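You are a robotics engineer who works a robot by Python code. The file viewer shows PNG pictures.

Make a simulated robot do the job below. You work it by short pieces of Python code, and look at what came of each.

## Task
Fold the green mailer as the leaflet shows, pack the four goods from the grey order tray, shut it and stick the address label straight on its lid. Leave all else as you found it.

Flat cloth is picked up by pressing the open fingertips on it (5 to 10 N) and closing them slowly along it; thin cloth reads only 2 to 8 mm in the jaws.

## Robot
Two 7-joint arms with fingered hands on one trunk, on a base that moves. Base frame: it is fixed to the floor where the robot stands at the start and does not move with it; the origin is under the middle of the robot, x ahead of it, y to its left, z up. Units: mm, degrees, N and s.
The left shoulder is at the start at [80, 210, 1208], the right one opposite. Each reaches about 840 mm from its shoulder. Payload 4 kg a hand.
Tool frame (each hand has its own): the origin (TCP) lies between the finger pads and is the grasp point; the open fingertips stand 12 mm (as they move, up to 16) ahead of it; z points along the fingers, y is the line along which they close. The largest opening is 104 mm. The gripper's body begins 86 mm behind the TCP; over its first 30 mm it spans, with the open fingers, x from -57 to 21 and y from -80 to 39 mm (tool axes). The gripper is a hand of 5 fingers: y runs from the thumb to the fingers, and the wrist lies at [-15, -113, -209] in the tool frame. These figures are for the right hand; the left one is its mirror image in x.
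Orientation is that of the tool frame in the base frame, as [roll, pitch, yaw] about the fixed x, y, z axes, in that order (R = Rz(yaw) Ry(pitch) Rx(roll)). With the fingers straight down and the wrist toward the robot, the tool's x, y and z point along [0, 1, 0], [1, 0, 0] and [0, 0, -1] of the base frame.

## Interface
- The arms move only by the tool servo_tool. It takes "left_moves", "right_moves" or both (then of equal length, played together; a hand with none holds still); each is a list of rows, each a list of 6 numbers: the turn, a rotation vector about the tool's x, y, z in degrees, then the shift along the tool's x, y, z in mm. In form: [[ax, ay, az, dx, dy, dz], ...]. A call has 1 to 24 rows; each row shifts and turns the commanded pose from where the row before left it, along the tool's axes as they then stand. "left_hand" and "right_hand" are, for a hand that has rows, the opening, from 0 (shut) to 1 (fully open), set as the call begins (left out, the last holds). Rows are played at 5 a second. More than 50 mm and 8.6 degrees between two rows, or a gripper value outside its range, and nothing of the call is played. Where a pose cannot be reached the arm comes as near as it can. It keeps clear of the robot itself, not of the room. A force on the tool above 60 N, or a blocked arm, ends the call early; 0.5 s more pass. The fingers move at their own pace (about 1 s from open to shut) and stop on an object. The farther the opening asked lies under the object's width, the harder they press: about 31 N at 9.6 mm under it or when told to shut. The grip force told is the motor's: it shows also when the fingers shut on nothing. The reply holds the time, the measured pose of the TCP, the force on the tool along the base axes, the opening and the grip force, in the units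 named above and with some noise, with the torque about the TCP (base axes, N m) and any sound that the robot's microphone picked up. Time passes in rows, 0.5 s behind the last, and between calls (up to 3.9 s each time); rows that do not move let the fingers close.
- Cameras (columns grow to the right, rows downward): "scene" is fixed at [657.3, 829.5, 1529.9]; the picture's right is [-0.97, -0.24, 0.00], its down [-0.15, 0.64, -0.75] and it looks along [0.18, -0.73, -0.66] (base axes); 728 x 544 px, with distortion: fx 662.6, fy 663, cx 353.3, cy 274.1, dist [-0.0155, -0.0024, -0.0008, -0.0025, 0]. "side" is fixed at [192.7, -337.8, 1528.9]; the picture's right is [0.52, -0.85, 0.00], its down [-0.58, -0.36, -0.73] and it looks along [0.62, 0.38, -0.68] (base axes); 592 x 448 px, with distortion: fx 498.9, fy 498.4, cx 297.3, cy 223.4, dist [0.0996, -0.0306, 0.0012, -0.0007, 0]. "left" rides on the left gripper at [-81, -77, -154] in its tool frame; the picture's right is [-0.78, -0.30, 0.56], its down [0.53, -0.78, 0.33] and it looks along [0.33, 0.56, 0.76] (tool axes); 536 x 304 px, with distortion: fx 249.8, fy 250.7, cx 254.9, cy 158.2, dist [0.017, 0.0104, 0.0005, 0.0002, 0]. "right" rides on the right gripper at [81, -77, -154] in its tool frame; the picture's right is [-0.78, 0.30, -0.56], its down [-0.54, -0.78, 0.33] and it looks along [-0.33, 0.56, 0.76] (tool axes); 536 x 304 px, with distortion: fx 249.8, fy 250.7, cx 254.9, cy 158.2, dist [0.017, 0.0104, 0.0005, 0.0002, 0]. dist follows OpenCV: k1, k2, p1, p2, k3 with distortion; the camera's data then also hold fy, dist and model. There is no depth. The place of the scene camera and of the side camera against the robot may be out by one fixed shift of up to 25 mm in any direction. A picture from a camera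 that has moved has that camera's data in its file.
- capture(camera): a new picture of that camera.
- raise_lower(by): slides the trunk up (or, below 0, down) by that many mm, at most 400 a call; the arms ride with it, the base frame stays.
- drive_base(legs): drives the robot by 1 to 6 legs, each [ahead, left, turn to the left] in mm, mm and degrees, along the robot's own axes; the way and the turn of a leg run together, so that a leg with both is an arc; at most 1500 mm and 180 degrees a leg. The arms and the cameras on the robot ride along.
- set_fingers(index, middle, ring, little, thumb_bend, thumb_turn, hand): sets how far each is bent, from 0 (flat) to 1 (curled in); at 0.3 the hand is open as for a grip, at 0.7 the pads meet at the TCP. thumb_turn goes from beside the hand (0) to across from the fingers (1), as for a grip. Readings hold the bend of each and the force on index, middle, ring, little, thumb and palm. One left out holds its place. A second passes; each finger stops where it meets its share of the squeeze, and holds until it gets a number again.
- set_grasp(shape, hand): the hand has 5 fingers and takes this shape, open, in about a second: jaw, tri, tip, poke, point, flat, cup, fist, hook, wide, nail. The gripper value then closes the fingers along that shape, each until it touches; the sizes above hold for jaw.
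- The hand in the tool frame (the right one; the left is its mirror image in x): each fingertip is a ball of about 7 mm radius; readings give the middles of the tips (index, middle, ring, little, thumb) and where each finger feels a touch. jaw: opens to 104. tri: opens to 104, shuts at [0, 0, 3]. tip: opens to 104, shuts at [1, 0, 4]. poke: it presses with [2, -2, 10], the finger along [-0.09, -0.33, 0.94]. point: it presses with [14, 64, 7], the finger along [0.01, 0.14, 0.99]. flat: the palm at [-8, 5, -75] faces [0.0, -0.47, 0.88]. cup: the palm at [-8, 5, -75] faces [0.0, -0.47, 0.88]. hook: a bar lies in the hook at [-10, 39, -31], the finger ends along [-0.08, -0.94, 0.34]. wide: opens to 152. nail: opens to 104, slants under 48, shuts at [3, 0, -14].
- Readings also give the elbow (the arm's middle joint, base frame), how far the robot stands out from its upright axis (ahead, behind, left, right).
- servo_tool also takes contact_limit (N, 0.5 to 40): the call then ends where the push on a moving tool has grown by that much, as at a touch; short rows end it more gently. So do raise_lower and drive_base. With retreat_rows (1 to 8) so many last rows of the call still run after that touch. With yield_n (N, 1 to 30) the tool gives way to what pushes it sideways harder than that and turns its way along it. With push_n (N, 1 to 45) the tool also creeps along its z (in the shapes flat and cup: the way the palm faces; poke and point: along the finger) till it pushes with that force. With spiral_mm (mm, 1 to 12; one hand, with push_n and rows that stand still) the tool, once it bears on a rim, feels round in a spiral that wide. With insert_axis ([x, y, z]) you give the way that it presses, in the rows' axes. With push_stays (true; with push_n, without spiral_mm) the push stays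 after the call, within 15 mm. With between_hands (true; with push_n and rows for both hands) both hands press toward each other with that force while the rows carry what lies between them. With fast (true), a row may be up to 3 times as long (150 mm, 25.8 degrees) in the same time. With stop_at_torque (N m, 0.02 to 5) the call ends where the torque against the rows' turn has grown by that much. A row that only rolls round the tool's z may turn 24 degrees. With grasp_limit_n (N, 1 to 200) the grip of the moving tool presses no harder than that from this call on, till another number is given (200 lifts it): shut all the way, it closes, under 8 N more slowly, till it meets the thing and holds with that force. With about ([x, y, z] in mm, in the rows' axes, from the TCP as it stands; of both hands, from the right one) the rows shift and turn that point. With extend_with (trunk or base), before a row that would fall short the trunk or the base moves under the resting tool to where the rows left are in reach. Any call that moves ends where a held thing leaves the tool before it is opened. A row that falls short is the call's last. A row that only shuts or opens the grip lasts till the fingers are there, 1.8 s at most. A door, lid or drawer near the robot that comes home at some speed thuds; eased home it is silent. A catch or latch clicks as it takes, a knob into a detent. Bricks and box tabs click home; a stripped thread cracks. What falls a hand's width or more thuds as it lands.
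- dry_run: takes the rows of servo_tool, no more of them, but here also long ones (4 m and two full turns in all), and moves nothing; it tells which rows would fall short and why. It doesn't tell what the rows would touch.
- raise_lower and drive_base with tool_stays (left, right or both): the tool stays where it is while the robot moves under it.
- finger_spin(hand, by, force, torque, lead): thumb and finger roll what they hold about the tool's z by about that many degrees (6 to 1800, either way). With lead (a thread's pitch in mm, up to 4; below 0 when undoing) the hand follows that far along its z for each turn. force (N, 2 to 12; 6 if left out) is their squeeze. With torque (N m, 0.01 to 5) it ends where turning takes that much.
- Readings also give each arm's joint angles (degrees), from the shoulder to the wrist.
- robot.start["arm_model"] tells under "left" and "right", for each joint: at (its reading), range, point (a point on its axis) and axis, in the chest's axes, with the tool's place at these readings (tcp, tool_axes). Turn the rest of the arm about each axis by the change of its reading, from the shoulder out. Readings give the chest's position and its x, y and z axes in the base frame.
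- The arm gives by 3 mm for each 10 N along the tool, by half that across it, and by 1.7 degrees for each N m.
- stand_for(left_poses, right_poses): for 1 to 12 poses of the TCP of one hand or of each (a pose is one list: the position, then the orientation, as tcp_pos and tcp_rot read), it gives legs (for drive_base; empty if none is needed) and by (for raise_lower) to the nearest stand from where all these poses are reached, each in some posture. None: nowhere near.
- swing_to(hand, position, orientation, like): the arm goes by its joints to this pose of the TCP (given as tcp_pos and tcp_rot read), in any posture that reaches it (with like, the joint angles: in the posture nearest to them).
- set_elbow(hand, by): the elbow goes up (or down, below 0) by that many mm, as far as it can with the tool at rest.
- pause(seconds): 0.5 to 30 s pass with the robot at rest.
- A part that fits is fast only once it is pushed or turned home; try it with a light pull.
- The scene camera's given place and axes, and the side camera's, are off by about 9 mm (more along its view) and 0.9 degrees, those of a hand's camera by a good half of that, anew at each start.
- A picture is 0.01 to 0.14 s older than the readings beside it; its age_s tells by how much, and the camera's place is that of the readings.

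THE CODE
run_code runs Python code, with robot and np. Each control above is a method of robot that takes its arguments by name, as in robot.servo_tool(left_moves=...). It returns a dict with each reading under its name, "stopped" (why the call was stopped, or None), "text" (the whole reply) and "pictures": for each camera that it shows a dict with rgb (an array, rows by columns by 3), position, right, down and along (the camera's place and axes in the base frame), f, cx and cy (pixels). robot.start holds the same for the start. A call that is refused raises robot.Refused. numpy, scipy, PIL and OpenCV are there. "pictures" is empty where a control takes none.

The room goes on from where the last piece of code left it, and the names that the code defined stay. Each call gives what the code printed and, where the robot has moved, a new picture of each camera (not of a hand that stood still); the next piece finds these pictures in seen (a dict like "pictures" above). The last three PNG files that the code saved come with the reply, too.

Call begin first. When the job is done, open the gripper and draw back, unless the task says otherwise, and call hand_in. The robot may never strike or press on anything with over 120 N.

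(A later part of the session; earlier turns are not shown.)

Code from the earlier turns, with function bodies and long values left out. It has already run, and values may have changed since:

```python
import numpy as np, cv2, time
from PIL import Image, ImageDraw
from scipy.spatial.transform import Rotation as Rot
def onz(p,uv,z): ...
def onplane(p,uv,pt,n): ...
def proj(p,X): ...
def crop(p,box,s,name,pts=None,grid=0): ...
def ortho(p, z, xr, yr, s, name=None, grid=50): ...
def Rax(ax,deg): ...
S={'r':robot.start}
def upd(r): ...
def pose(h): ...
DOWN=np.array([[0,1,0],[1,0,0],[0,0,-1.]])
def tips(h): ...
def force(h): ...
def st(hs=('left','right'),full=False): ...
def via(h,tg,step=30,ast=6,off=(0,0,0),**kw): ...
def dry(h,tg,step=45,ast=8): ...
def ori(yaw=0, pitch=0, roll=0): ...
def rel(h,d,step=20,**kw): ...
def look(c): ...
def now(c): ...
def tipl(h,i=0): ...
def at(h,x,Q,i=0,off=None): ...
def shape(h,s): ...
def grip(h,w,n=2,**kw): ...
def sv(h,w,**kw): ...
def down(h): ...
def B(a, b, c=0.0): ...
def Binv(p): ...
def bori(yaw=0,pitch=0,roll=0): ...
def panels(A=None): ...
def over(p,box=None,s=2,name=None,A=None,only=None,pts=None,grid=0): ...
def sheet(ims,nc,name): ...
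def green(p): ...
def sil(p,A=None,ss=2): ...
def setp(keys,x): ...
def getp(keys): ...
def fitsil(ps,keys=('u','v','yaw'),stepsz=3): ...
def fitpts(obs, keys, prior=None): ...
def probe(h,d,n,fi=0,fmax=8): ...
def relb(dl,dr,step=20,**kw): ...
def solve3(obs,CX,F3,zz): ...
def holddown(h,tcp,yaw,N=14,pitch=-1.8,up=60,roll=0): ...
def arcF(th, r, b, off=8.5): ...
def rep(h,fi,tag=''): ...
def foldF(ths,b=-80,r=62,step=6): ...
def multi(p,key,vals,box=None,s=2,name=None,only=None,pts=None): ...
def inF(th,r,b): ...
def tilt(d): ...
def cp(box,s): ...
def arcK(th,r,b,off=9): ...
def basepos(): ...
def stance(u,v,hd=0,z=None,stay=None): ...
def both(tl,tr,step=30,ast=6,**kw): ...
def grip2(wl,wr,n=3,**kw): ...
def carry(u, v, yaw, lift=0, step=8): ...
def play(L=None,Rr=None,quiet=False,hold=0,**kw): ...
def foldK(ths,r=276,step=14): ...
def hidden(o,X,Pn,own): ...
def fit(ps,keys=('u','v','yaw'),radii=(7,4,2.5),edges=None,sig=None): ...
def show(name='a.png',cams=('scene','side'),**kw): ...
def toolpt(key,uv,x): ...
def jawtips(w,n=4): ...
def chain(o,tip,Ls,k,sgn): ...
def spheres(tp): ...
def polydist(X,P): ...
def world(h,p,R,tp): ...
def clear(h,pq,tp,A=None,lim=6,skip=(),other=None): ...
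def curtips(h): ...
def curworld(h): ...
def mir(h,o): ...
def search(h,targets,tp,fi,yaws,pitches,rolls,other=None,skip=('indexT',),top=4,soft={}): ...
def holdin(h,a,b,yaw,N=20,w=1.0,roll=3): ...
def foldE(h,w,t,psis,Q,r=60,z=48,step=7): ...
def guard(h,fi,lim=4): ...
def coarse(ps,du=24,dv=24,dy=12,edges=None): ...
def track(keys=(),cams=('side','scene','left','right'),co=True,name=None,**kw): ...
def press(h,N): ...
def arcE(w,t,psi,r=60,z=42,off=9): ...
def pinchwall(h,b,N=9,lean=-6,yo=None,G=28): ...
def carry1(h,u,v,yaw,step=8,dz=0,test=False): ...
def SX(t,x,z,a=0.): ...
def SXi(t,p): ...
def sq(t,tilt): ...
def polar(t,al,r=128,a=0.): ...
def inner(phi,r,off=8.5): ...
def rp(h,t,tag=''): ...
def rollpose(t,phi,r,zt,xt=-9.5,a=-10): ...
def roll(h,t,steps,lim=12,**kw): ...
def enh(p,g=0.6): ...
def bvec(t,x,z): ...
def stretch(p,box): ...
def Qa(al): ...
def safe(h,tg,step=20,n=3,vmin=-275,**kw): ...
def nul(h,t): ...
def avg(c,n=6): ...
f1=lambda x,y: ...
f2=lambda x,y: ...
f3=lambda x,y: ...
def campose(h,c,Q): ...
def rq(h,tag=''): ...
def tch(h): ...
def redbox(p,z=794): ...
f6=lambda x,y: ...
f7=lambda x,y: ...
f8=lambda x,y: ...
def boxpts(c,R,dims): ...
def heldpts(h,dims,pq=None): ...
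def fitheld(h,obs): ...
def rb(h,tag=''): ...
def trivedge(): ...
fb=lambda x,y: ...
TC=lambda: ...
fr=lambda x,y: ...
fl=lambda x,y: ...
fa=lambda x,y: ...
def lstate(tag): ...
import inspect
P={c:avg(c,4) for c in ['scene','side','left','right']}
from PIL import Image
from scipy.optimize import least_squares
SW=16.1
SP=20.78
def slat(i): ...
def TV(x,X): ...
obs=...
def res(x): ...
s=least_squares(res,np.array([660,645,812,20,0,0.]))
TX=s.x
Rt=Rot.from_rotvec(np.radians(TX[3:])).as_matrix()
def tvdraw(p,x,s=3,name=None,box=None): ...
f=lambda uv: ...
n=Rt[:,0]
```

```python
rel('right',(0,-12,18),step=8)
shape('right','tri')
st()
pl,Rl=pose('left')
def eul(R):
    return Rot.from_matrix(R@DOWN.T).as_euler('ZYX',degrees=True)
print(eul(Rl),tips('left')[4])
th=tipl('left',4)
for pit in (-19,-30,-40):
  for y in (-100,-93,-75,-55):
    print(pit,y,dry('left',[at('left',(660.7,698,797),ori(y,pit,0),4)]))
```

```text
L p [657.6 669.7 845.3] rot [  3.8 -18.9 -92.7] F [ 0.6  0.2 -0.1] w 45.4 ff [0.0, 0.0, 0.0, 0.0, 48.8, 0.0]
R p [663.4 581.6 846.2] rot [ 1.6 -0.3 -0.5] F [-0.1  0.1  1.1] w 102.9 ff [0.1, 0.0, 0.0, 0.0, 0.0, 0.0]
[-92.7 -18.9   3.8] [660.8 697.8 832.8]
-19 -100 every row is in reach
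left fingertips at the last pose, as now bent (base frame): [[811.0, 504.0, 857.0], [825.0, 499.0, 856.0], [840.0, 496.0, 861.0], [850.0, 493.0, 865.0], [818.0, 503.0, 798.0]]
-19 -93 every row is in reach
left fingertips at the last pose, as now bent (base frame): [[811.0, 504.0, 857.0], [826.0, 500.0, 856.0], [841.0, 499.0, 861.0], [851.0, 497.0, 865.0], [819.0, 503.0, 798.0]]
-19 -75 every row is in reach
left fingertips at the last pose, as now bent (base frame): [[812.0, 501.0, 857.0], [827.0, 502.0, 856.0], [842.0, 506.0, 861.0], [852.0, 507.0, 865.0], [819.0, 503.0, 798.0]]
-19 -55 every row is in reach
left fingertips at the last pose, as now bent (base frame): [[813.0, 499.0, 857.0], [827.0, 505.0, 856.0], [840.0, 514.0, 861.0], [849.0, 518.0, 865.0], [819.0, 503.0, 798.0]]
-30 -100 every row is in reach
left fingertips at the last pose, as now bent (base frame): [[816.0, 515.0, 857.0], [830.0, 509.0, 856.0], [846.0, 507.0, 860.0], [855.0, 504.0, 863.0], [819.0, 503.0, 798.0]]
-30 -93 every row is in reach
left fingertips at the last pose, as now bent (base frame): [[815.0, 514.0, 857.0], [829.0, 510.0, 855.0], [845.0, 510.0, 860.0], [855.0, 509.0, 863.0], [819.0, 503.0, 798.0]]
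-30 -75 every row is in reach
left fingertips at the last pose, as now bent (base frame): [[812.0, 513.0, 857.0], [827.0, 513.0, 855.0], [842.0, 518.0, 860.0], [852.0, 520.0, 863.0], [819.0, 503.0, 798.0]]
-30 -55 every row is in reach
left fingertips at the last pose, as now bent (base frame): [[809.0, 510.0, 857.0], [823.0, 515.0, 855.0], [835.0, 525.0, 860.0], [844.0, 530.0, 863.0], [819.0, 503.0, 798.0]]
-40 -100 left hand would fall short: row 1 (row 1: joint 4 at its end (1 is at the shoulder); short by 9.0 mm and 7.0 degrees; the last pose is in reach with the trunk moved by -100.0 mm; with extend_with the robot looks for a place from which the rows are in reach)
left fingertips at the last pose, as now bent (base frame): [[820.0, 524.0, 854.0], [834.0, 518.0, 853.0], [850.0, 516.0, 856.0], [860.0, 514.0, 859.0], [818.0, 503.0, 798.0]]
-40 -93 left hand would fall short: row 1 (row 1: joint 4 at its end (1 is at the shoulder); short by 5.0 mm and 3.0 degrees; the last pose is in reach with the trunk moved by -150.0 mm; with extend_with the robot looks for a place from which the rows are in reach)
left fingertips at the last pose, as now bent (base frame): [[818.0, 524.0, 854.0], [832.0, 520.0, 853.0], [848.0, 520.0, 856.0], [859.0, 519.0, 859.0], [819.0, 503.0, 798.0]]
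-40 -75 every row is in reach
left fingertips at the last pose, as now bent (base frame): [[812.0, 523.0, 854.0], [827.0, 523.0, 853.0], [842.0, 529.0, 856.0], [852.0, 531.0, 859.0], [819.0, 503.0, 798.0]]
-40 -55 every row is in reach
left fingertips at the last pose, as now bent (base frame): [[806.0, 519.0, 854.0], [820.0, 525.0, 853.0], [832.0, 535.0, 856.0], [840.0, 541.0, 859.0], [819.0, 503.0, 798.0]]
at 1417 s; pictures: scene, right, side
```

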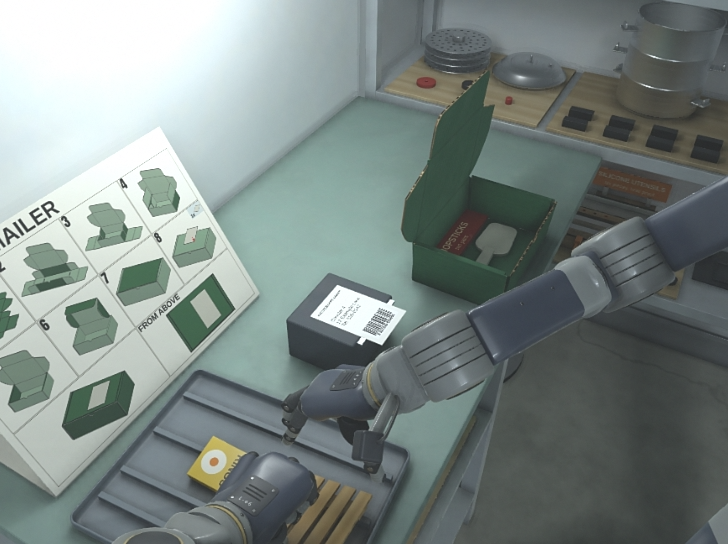

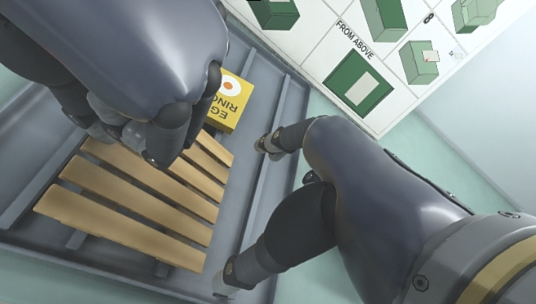

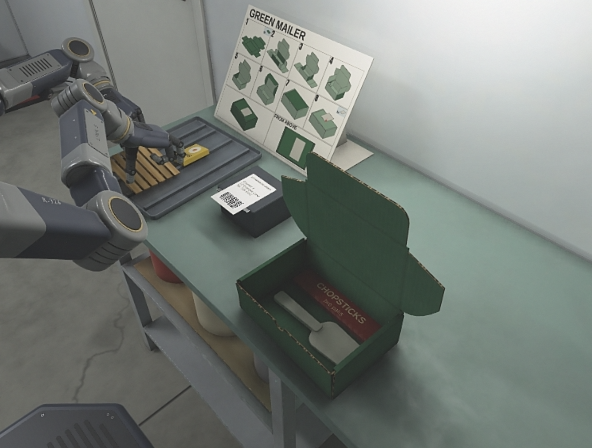

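```python
th=tipl('left',4)
def thumbto(x,Q,**kw):
    return via('left',[at('left',x,Q,off=th)],off=th,**kw)
def ls(tag=''):
    print(tag,'thumb',tips('left')[4],'tool',tipl('left',4),'FL',force('left'),'T',S['r']['left_torque'],'clamp',S['r']['left_finger forces'][4],'| FR',force('right'),S['r']['right_finger forces'])
thumbto((660.7,690,831),ori(-93.5,-19,0.5),step=3,ast=1.5,hold=1); ls()
for t in (14,9,4,0.8):
    c,s=np.cos(np.radians(t)),np.sin(np.radians(t))
    thumbto((660.7,608+89*c-7.8*s,789.5+89*s+7.8*c),ori(-93.5,-19,0),step=2.5,hold=2); ls(t)
    if np.linalg.norm(force('left'))>8: break
P={c:avg(c,3) for c in ['left','right']}
TX=np.array([662,643,800.5,0.8,0,4.])
tvdraw(P['right'],TX,name='a.png'); tvdraw(P['left'],TX,name='b.png')
```

```text
thumb [660.  688.6 831.5] tool [  1.7 -30.7   2.8] FL [ 0.3 -0.4  0.5] T [0.0, 0.0, 0.0] clamp 48.2 | FR [-0.7 -0.5  0.7] [0.0, 0.0, 0.0, 0.0, 0.0, 0.0]
14 thumb [661.1 693.7 818.8] tool [  1.7 -30.7   2.8] FL [ 0.1 -0.7  0.5] T [-0.03, -0.04, -0.02] clamp 41.1 | FR [-0.4  0.8 -0.3] [0.1, 0.0, 0.0, 0.0, 0.2, 0.0]
9 thumb [661.  695.3 810.3] tool [  1.7 -30.7   2.8] FL [ 0.9 -0.1  0.2] T [-0.02, -0.02, 0.01] clamp 40.8 | FR [-0.8  0.2  0.5] [0.0, 0.0, 0.1, 0.1, 0.0, 0.1]
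4 thumb [659.6 694.1 803.4] tool [  1.4 -29.3   3.4] FL [0.3 0.1 0.4] T [-0.02, -0.01, 0.03] clamp 41.2 | FR [ 0.4 -1.   0.3] [0.0, 0.1, 0.1, 0.0, 0.0, 0.0]
0.8 thumb [660.3 695.5 798.9] tool [  1.4 -29.3   3.4] FL [ 0.5 -0.2  0.2] T [-0.02, 0.03, 0.0] clamp 40.5 | FR [-1.   0.3  0.1] [0.1, 0.0, 0.0, 0.0, 0.0, 0.0]
at 1423 s; pictures: scene, left, side, a.png, b.png
```

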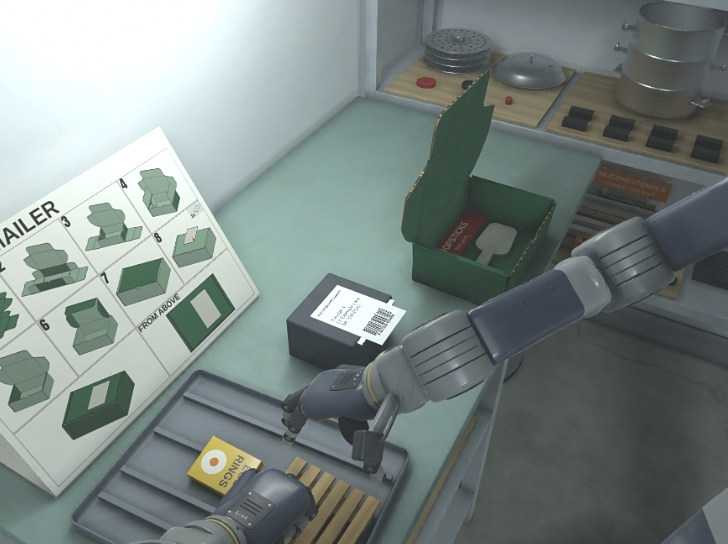

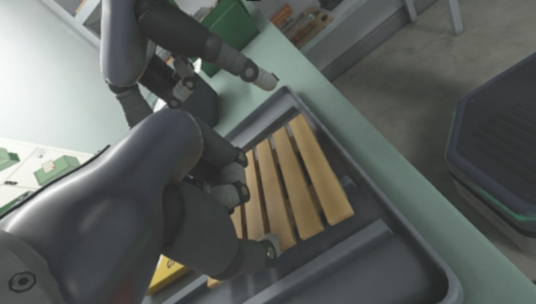

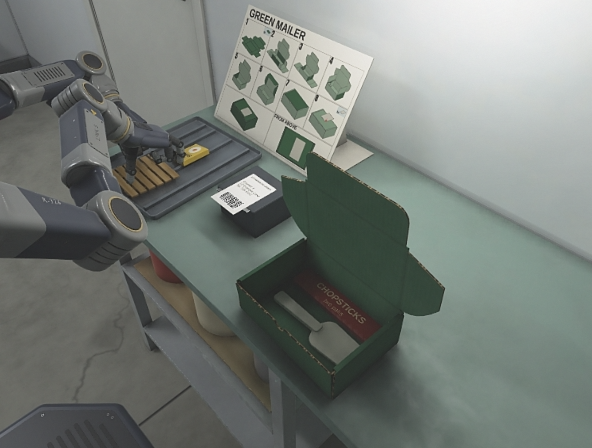

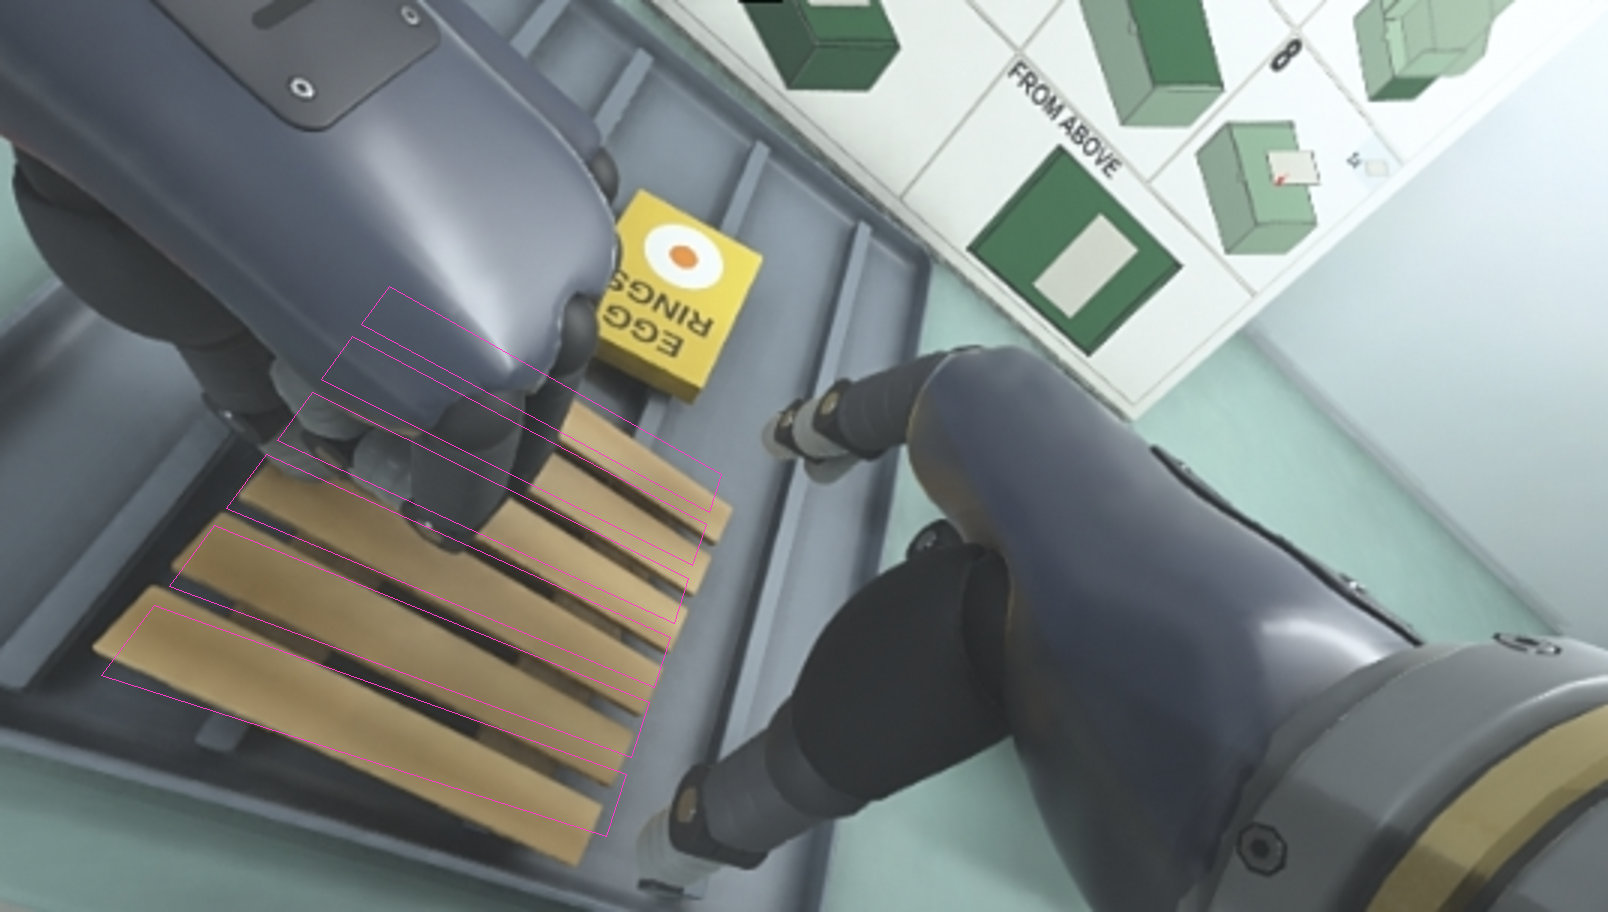

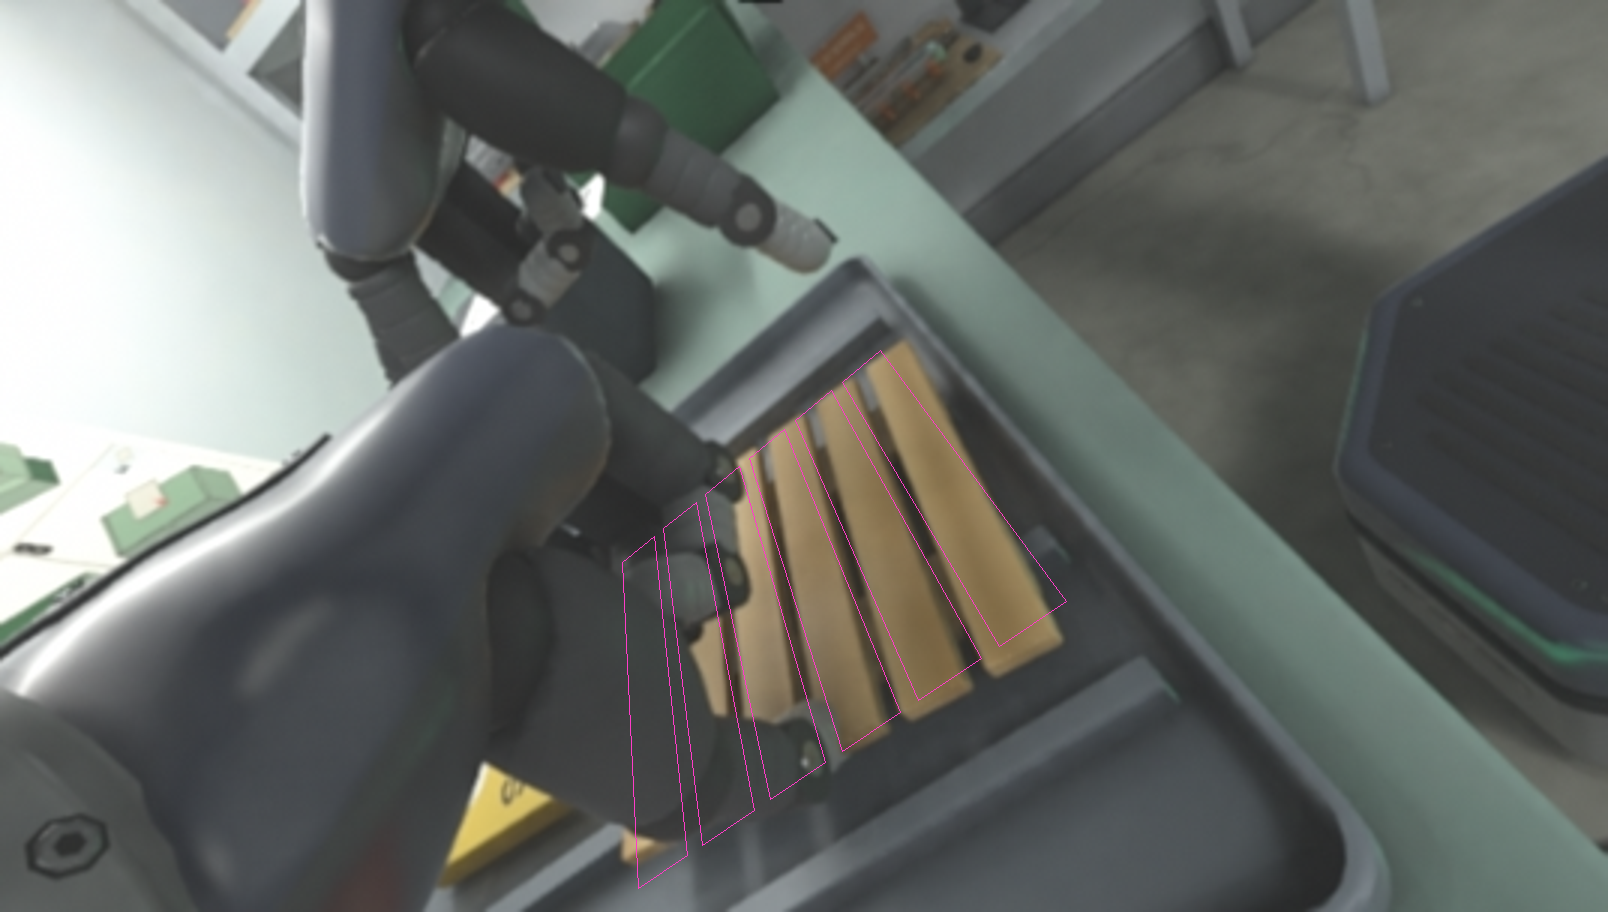

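```python
obs=[('left',(905,341),(-60,-60,0)),('left',(1060,628),(-60,60,0)),('left',(990,668),(slat(0)[1],60,0)),('left',(970,678),(slat(1)[0],60,0)),('left',(906,711),(slat(1)[1],60,0)),('left',(852,380),(slat(1)[0],-60,0)),
     ('right',(93,648),(-60,60,0)),('right',(152,587),(slat(0)[1],60,0)),('right',(172,565),(slat(1)[0],60,0)),('right',(240,493),(slat(2)[0],60,0)),('right',(733,510),(60,-60,0)),('right',(580,866),(-60,-60,0)),('right',(604,805),(slat(0)[1],-60,0))]
s=least_squares(res,TX); TX=s.x; print(TX,np.round(s.fun,1))
Rt=Rot.from_rotvec(np.radians(TX[3:])).as_matrix()
print('thumb in trivet',(tips('left')[4]-TX[:3])@Rt)
print(TV(TX,[(-60,-60,0),(60,-60,0),(60,60,0),(-60,60,0)]))
grip('right',0.87,3); print(np.array(S['r']['right_fingertips']))
def handgap(pl,pr,tl=None,tr=None):
    a=world('left',*pl,curtips('left') if tl is None else tl); b=world('right',*pr,curtips('right') if tr is None else tr)
    D=np.linalg.norm(a[1][:,None]-b[1][None],axis=2)-a[2][:,None]-b[2][None]; i,j=np.unravel_index(D.argmin(),D.shape); return a[0][i],b[0][j],round(float(D.min()))
th=tipl('left',4)
for vv in (610,620):
 for ro in (0,6):
  pr=(np.array([657,vv,811.]),ori(-2,-1.5,ro))
  for pit in (-19,-30):
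    print(vv,ro,pit,[handgap(at('left',tips('left')[4],ori(y,pit,0),4),pr) for y in (-105,-93,-75,-55)])
```

```text
[659.6 640.9 799.6   0.7   0.6  -2.2] [ 0.4 -0.5 -0.1  0.4 -0.3 -0.3 -0.2 -0.2 -0.3  0.4  0.8 -0.7  0.1  0.3  1.  -1.  -0.2  0.6 -0.7  1.  -0.5 -1.  -0.6  0.1  0.3 -0.5]
thumb in trivet [-1.3 54.5 -1.3]
[[597.4 583.2 799.6]
 [717.3 578.7 798.3]
 [721.8 698.6 799.7]
 [601.9 703.1 800.9]]
[[  7.6  48.7   6. ]
 [ -9.   53.2   4. ]
 [-24.5  -6.6 -54.4]
 [-37.3  -8.8 -62.3]
 [ -0.3 -53.    2.5]]
610 0 -19 [('middle', 'palm', 22), ('middle', 'palm', 22), ('index', 'palm', 24), ('cam', 'cam', 11)]
610 0 -30 [('ring', 'index', 34), ('middle', 'palm', 35), ('index', 'palm', 37), ('index', 'palm', 36)]
610 6 -19 [('ring', 'index', 31), ('middle', 'palm', 31), ('middle', 'index', 32), ('cam', 'cam', 25)]
610 6 -30 [('ring', 'index', 39), ('middle', 'index', 42), ('middle', 'index', 42), ('index', 'index', 43)]
620 0 -19 [('middle', 'palm', 12), ('middle', 'palm', 12), ('index', 'palm', 14), ('cam', 'cam', 6)]
620 0 -30 [('ring', 'index', 24), ('middle', 'palm', 26), ('middle', 'index', 28), ('index', 'palm', 27)]
620 6 -19 [('ring', 'index', 21), ('middle', 'palm', 21), ('middle', 'index', 23), ('cam', 'cam', 19)]
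620 6 -30 [('ring', 'index', 30), ('middle', 'index', 33), ('middle', 'index', 33), ('index', 'index', 34)]
at 1425 s; pictures: scene, right, side
```

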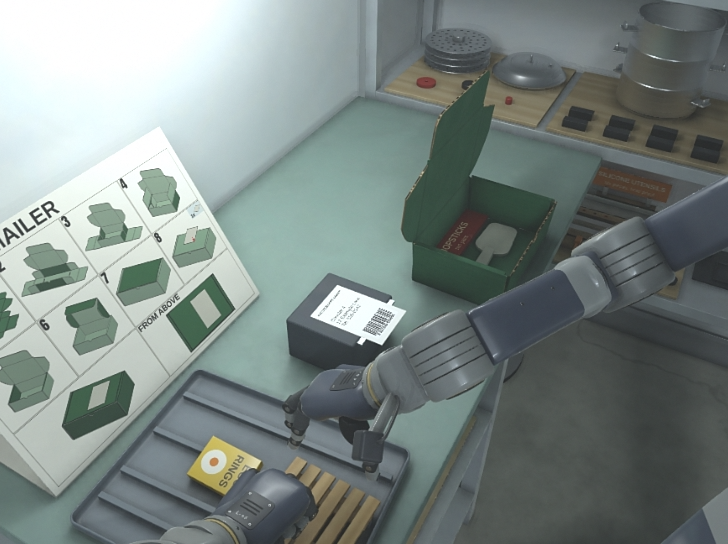

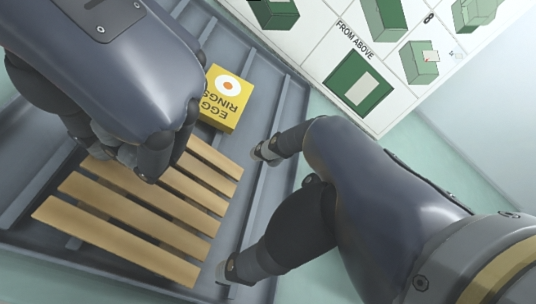

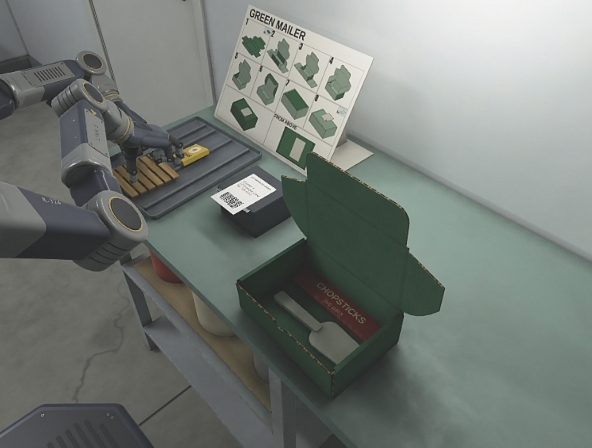

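```python
Q=ori(-2.2,-1.8,6)
via('right',[((659,619,835),Q),((659,619,816),Q)],step=8,hold=1)
print(tips('right')); ls()
rel('right',(0,0,-1),push_n=20,push_stays=True,hold=8)
print(tips('right')); ls()
P={c:look(c) for c in ['left','right']}
tvdraw(P['right'],TX,name='a.png'); tvdraw(P['left'],TX,name='b.png')
```

```text
[[709.7 625.4 815.2]
 [711.9 609.  814.8]
 [649.7 589.4 869.4]
 [646.8 575.9 875.8]
 [606.  620.9 813.9]]
 thumb [660.3 695.5 798.9] tool [  1.4 -29.3   3.4] FL [-0.3  0.  -0.5] T [-0.03, -0.01, -0.02] clamp 40.5 | FR [-0.6  0.2  0.5] [0.0, 0.1, 0.0, 0.0, 0.1, 0.0]
[[712.3 628.3 808. ]
 [711.8 611.3 807.8]
 [651.8 589.7 870.5]
 [649.3 577.9 874.5]
 [605.5 621.8 806.9]]
 thumb [660.  695.3 799.7] tool [  2.  -30.1   3.5] FL [ 0.3 -0.1 -1.8] T [-0.06, 0.0, -0.01] clamp 40.7 | FR [-0.5 -2.5 21. ] [0.1, 7.6, 0.0, 0.0, 13.7, 0.1]
at 1429 s; pictures: scene, right, side, a.png, b.png
```

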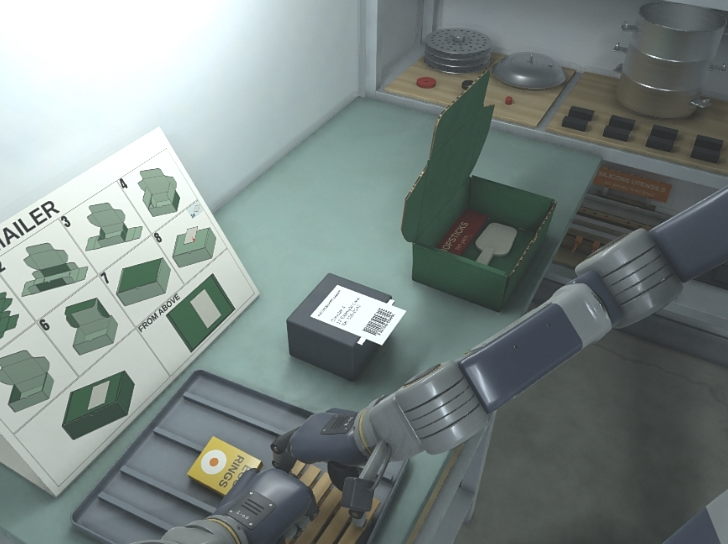

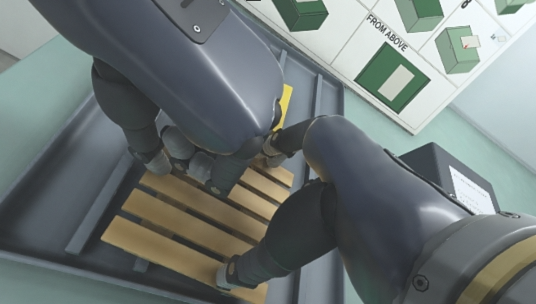

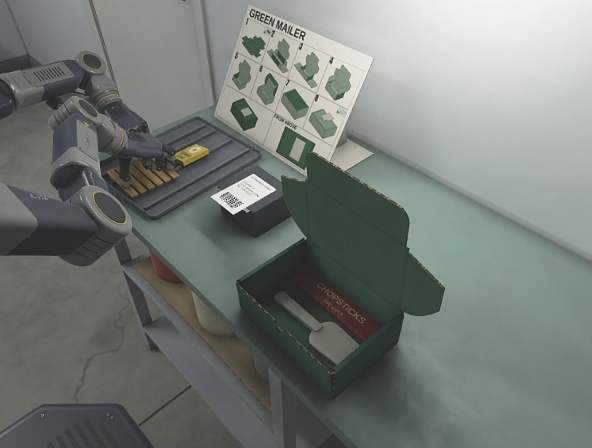

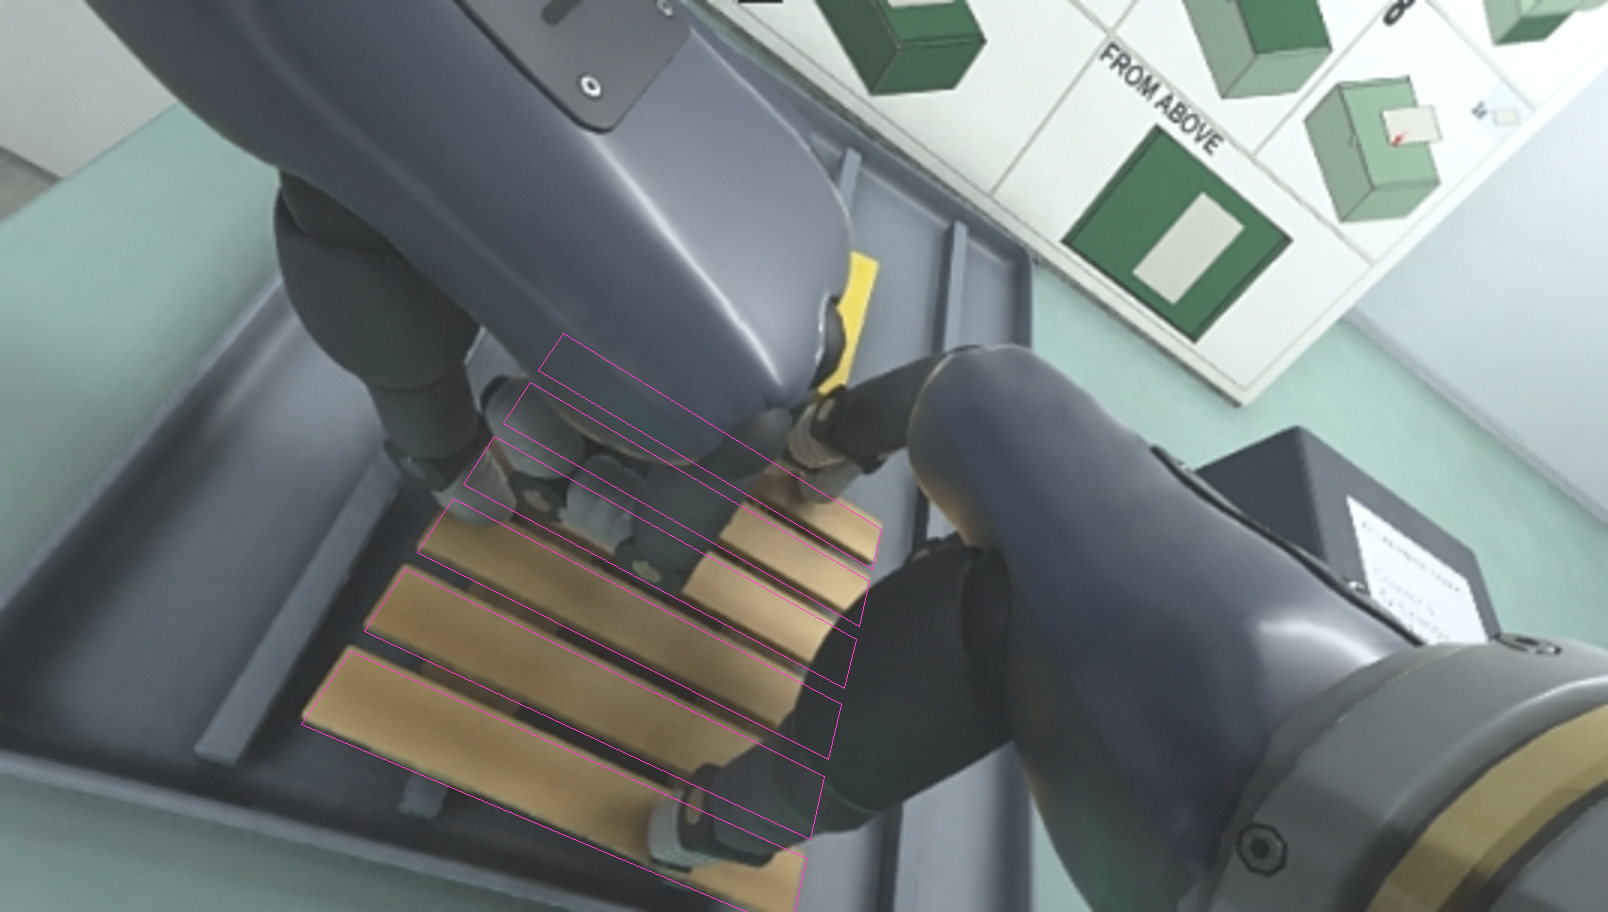

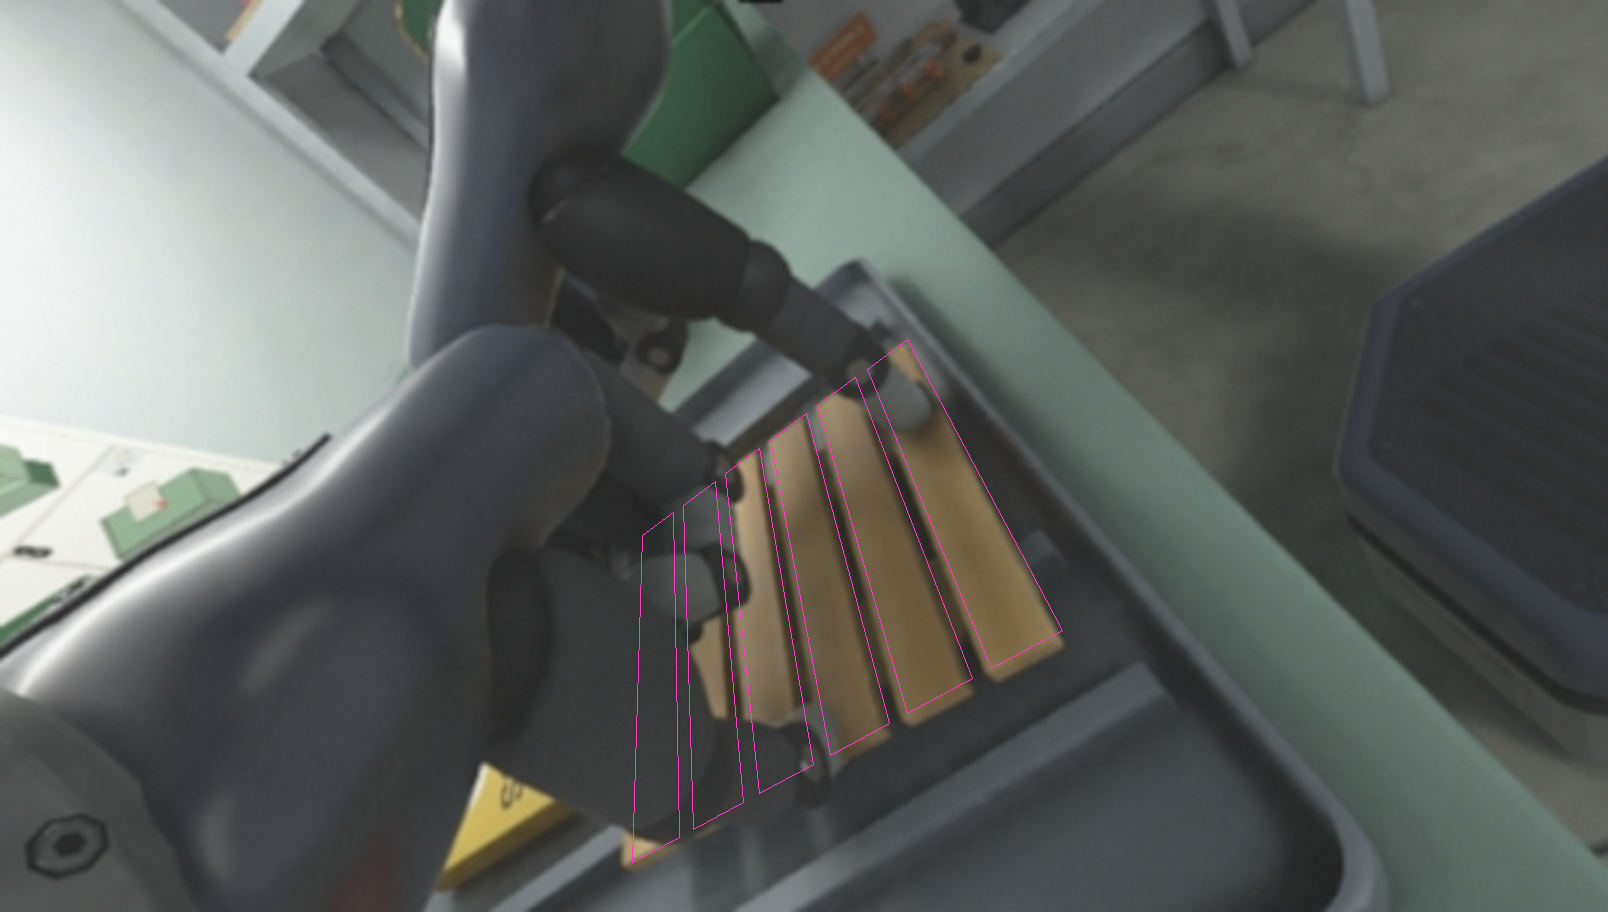

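```python
def lstep(d=(0,0,0),yaw=0,pitch=0,roll=0,n=3,hold=2):
    p,R=pose('left'); th=tipl('left',4)
    M=Rax('z',yaw)@Rax('x',pitch)@Rax('y',roll)
    rv=R.T@Rot.from_matrix(M).as_rotvec(degrees=True)/n
    rows=[];Rc=R.copy()
    for i in range(n):
        rows.append([*map(float,rv),*map(float,Rc.T@np.array(d,float)/n)]); Rc=Rc@Rot.from_rotvec(rv,degrees=True).as_matrix()
    r=upd(robot.servo_tool(left_moves=rows+[[0.]*6]*hold,about=[float(x) for x in th]))
    if r['stopped']: print('stopped',r['stopped'])
    ls(str(eul(pose('left')[1])))
for i in range(5):
    lstep((0,1.2,0),n=1)
    if force('left')[1]<-5: break
print(tips('right')[[0,1,4]])
lstep((0,1,0),yaw=12,pitch=-4,n=4)
print(tips('right')[[0,1,4]])
```

```text
[-93.2 -18.7   0.3] thumb [660.2 697.3 800.6] tool [  2.5 -29.4   2.3] FL [ 0.5 -0.9 -1.1] T [-0.06, 0.02, 0.01] clamp 40.9 | FR [-0.  -1.9 20.8] [0.1, 7.4, 0.0, 0.0, 13.1, 0.0]
[-93.2 -18.7   0.2] thumb [660.6 698.4 801. ] tool [  2.5 -29.4   2.3] FL [ 0.2 -1.4 -1. ] T [-0.08, 0.0, -0.02] clamp 41.1 | FR [-1.2 -3.  20.1] [0.0, 7.5, 0.0, 0.0, 12.6, 0.0]
[-93.2 -18.7   0.3] thumb [660.1 696.1 800.9] tool [  1.6 -27.8   2.8] FL [ 0.8 -2.2 -1.5] T [-0.06, 0.0, -0.02] clamp 41.2 | FR [-0.  -2.3 20. ] [0.0, 7.1, 0.0, 0.0, 13.0, 0.0]
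[-93.2 -18.7   0.3] thumb [661.1 696.2 800.8] tool [  2.6 -26.4   3. ] FL [ 0.2 -3.2 -1.1] T [-0.13, 0.02, 0.01] clamp 41.3 | FR [-1.5 -1.5 20.5] [0.0, 6.9, 0.1, 0.1, 12.8, 0.0]
[-93.2 -18.7   0.3] thumb [659.1 696.1 801. ] tool [  0.7 -25.8   2.4] FL [ 0.4 -2.8 -1.7] T [-0.09, 0.01, 0.03] clamp 41.6 | FR [-1.2 -2.2 19.5] [0.0, 6.7, 0.0, 0.0, 13.2, 0.1]
[[712.2 629.8 808.5]
 [712.3 613.3 807.5]
 [605.7 622.7 805.9]]
[-81.5 -22.8   0.2] thumb [657.6 698.3 801.1] tool [  0.7 -25.8   2.4] FL [ 0.8 -3.  -2.2] T [-0.11, 0.03, -0.03] clamp 40.8 | FR [-1.2 -0.8 18.9] [0.0, 6.8, 0.1, 0.1, 12.6, 0.0]
[[712.2 628.3 809.3]
 [711.9 611.7 808.5]
 [606.2 622.2 806.7]]
at 1434 s; pictures: scene, left, side
```

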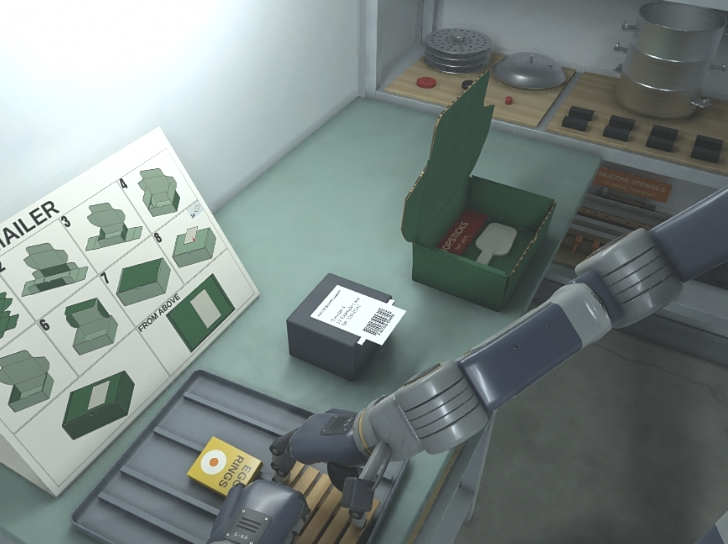

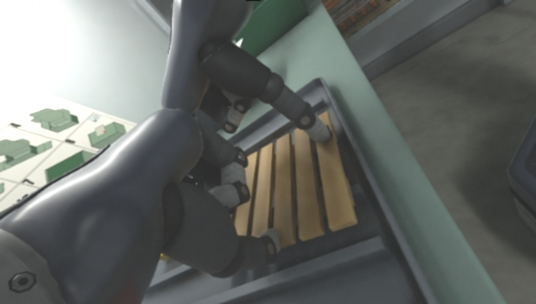

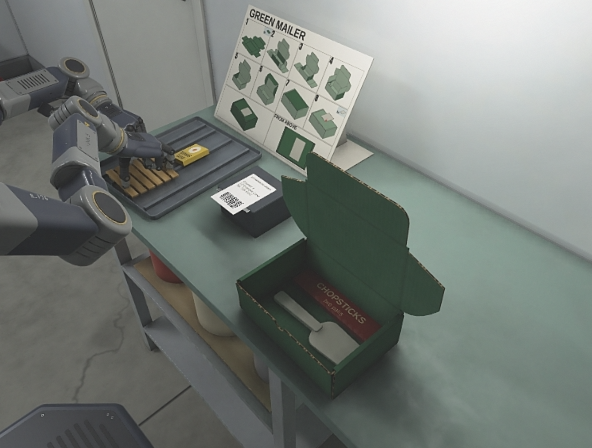

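```python
for i in range(4):
    lstep((0,2,0.5),n=1)
    if force('left')[1]<-6.5: break
print(tips('right')[[0,1,4]])
for yw,pt in ((16,-3),(-30,0),(30,0)):
    lstep((0,1,0),yaw=yw,pitch=pt,n=6)
    if S['r']['left_finger forces'][4]<3: break
print(tips('right')[[0,1,4]])
P={c:look(c) for c in ['left','right']}
tvdraw(P['right'],TX,name='a.png'); tvdraw(P['left'],TX,name='b.png')
```

```text
[-81.5 -22.8   0.2] thumb [658.4 699.  801.3] tool [  0.7 -25.8   2.4] FL [ 0.4 -4.1 -2. ] T [-0.1, 0.04, -0.02] clamp 40.7 | FR [-1.1  0.1 19. ] [0.1, 6.5, 0.1, 0.0, 12.9, 0.0]
[-81.5 -22.9   0.2] thumb [658.9 699.7 801.2] tool [  0.1 -25.    3.2] FL [ 0.8 -6.2 -1.9] T [-0.08, 0.0, -0.01] clamp 40.7 | FR [ 0.   1.1 19.7] [0.1, 6.3, 0.0, 0.1, 13.3, 0.0]
[-81.5 -22.9   0.2] thumb [658.  700.9 804.2] tool [  0.8 -23.4   2.3] FL [ 0.5 -4.7 -2.5] T [-0.13, 0.01, -0.02] clamp 40.8 | FR [-1.2  0.6 19.6] [0.1, 6.5, 0.0, 0.0, 12.9, 0.0]
[-81.4 -22.9   0.1] thumb [659.1 702.  803.5] tool [  0.8 -23.4   2.3] FL [ 0.4 -6.  -3. ] T [-0.12, 0.04, 0.02] clamp 40.8 | FR [-1.   0.3 20.3] [0.1, 6.5, 0.0, 0.1, 13.4, 0.0]
[[711.4 632.2 809.7]
 [710.1 615.6 809.4]
 [606.  624.5 807.7]]
[-65.2 -25.9  -0.7] thumb [657.  704.5 803. ] tool [ -0.5 -24.3   3. ] FL [ 0.5 -2.6 -1.1] T [-0.15, 0.05, -0.06] clamp 169.7 | FR [-1.4  1.1 20. ] [0.0, 7.2, 0.1, 0.0, 12.4, 0.0]
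[-94.8 -25.6  -0.2] thumb [659.7 705.6 802.6] tool [  1.8 -24.8   3.1] FL [ 1.  -5.  -2.5] T [-0.13, 0.07, 0.1] clamp 158.1 | FR [-0.7  0.2 19.4] [0.0, 6.1, 0.0, 0.0, 13.8, 0.0]
[-65.1 -25.8  -0.2] thumb [658.9 710.3 807.1] tool [  0.7 -25.1   2.8] FL [-1.8  0.6  6.6] T [0.16, 0.03, 0.05] clamp 14.2 | FR [-0.6  0.6 19.2] [0.0, 5.7, 0.0, 0.0, 12.6, 0.0]
[[712.1 630.9 810.2]
 [709.5 614.8 809.7]
 [607.1 626.  808.4]]
at 1442 s; pictures: scene, left, side, a.png, b.png
```

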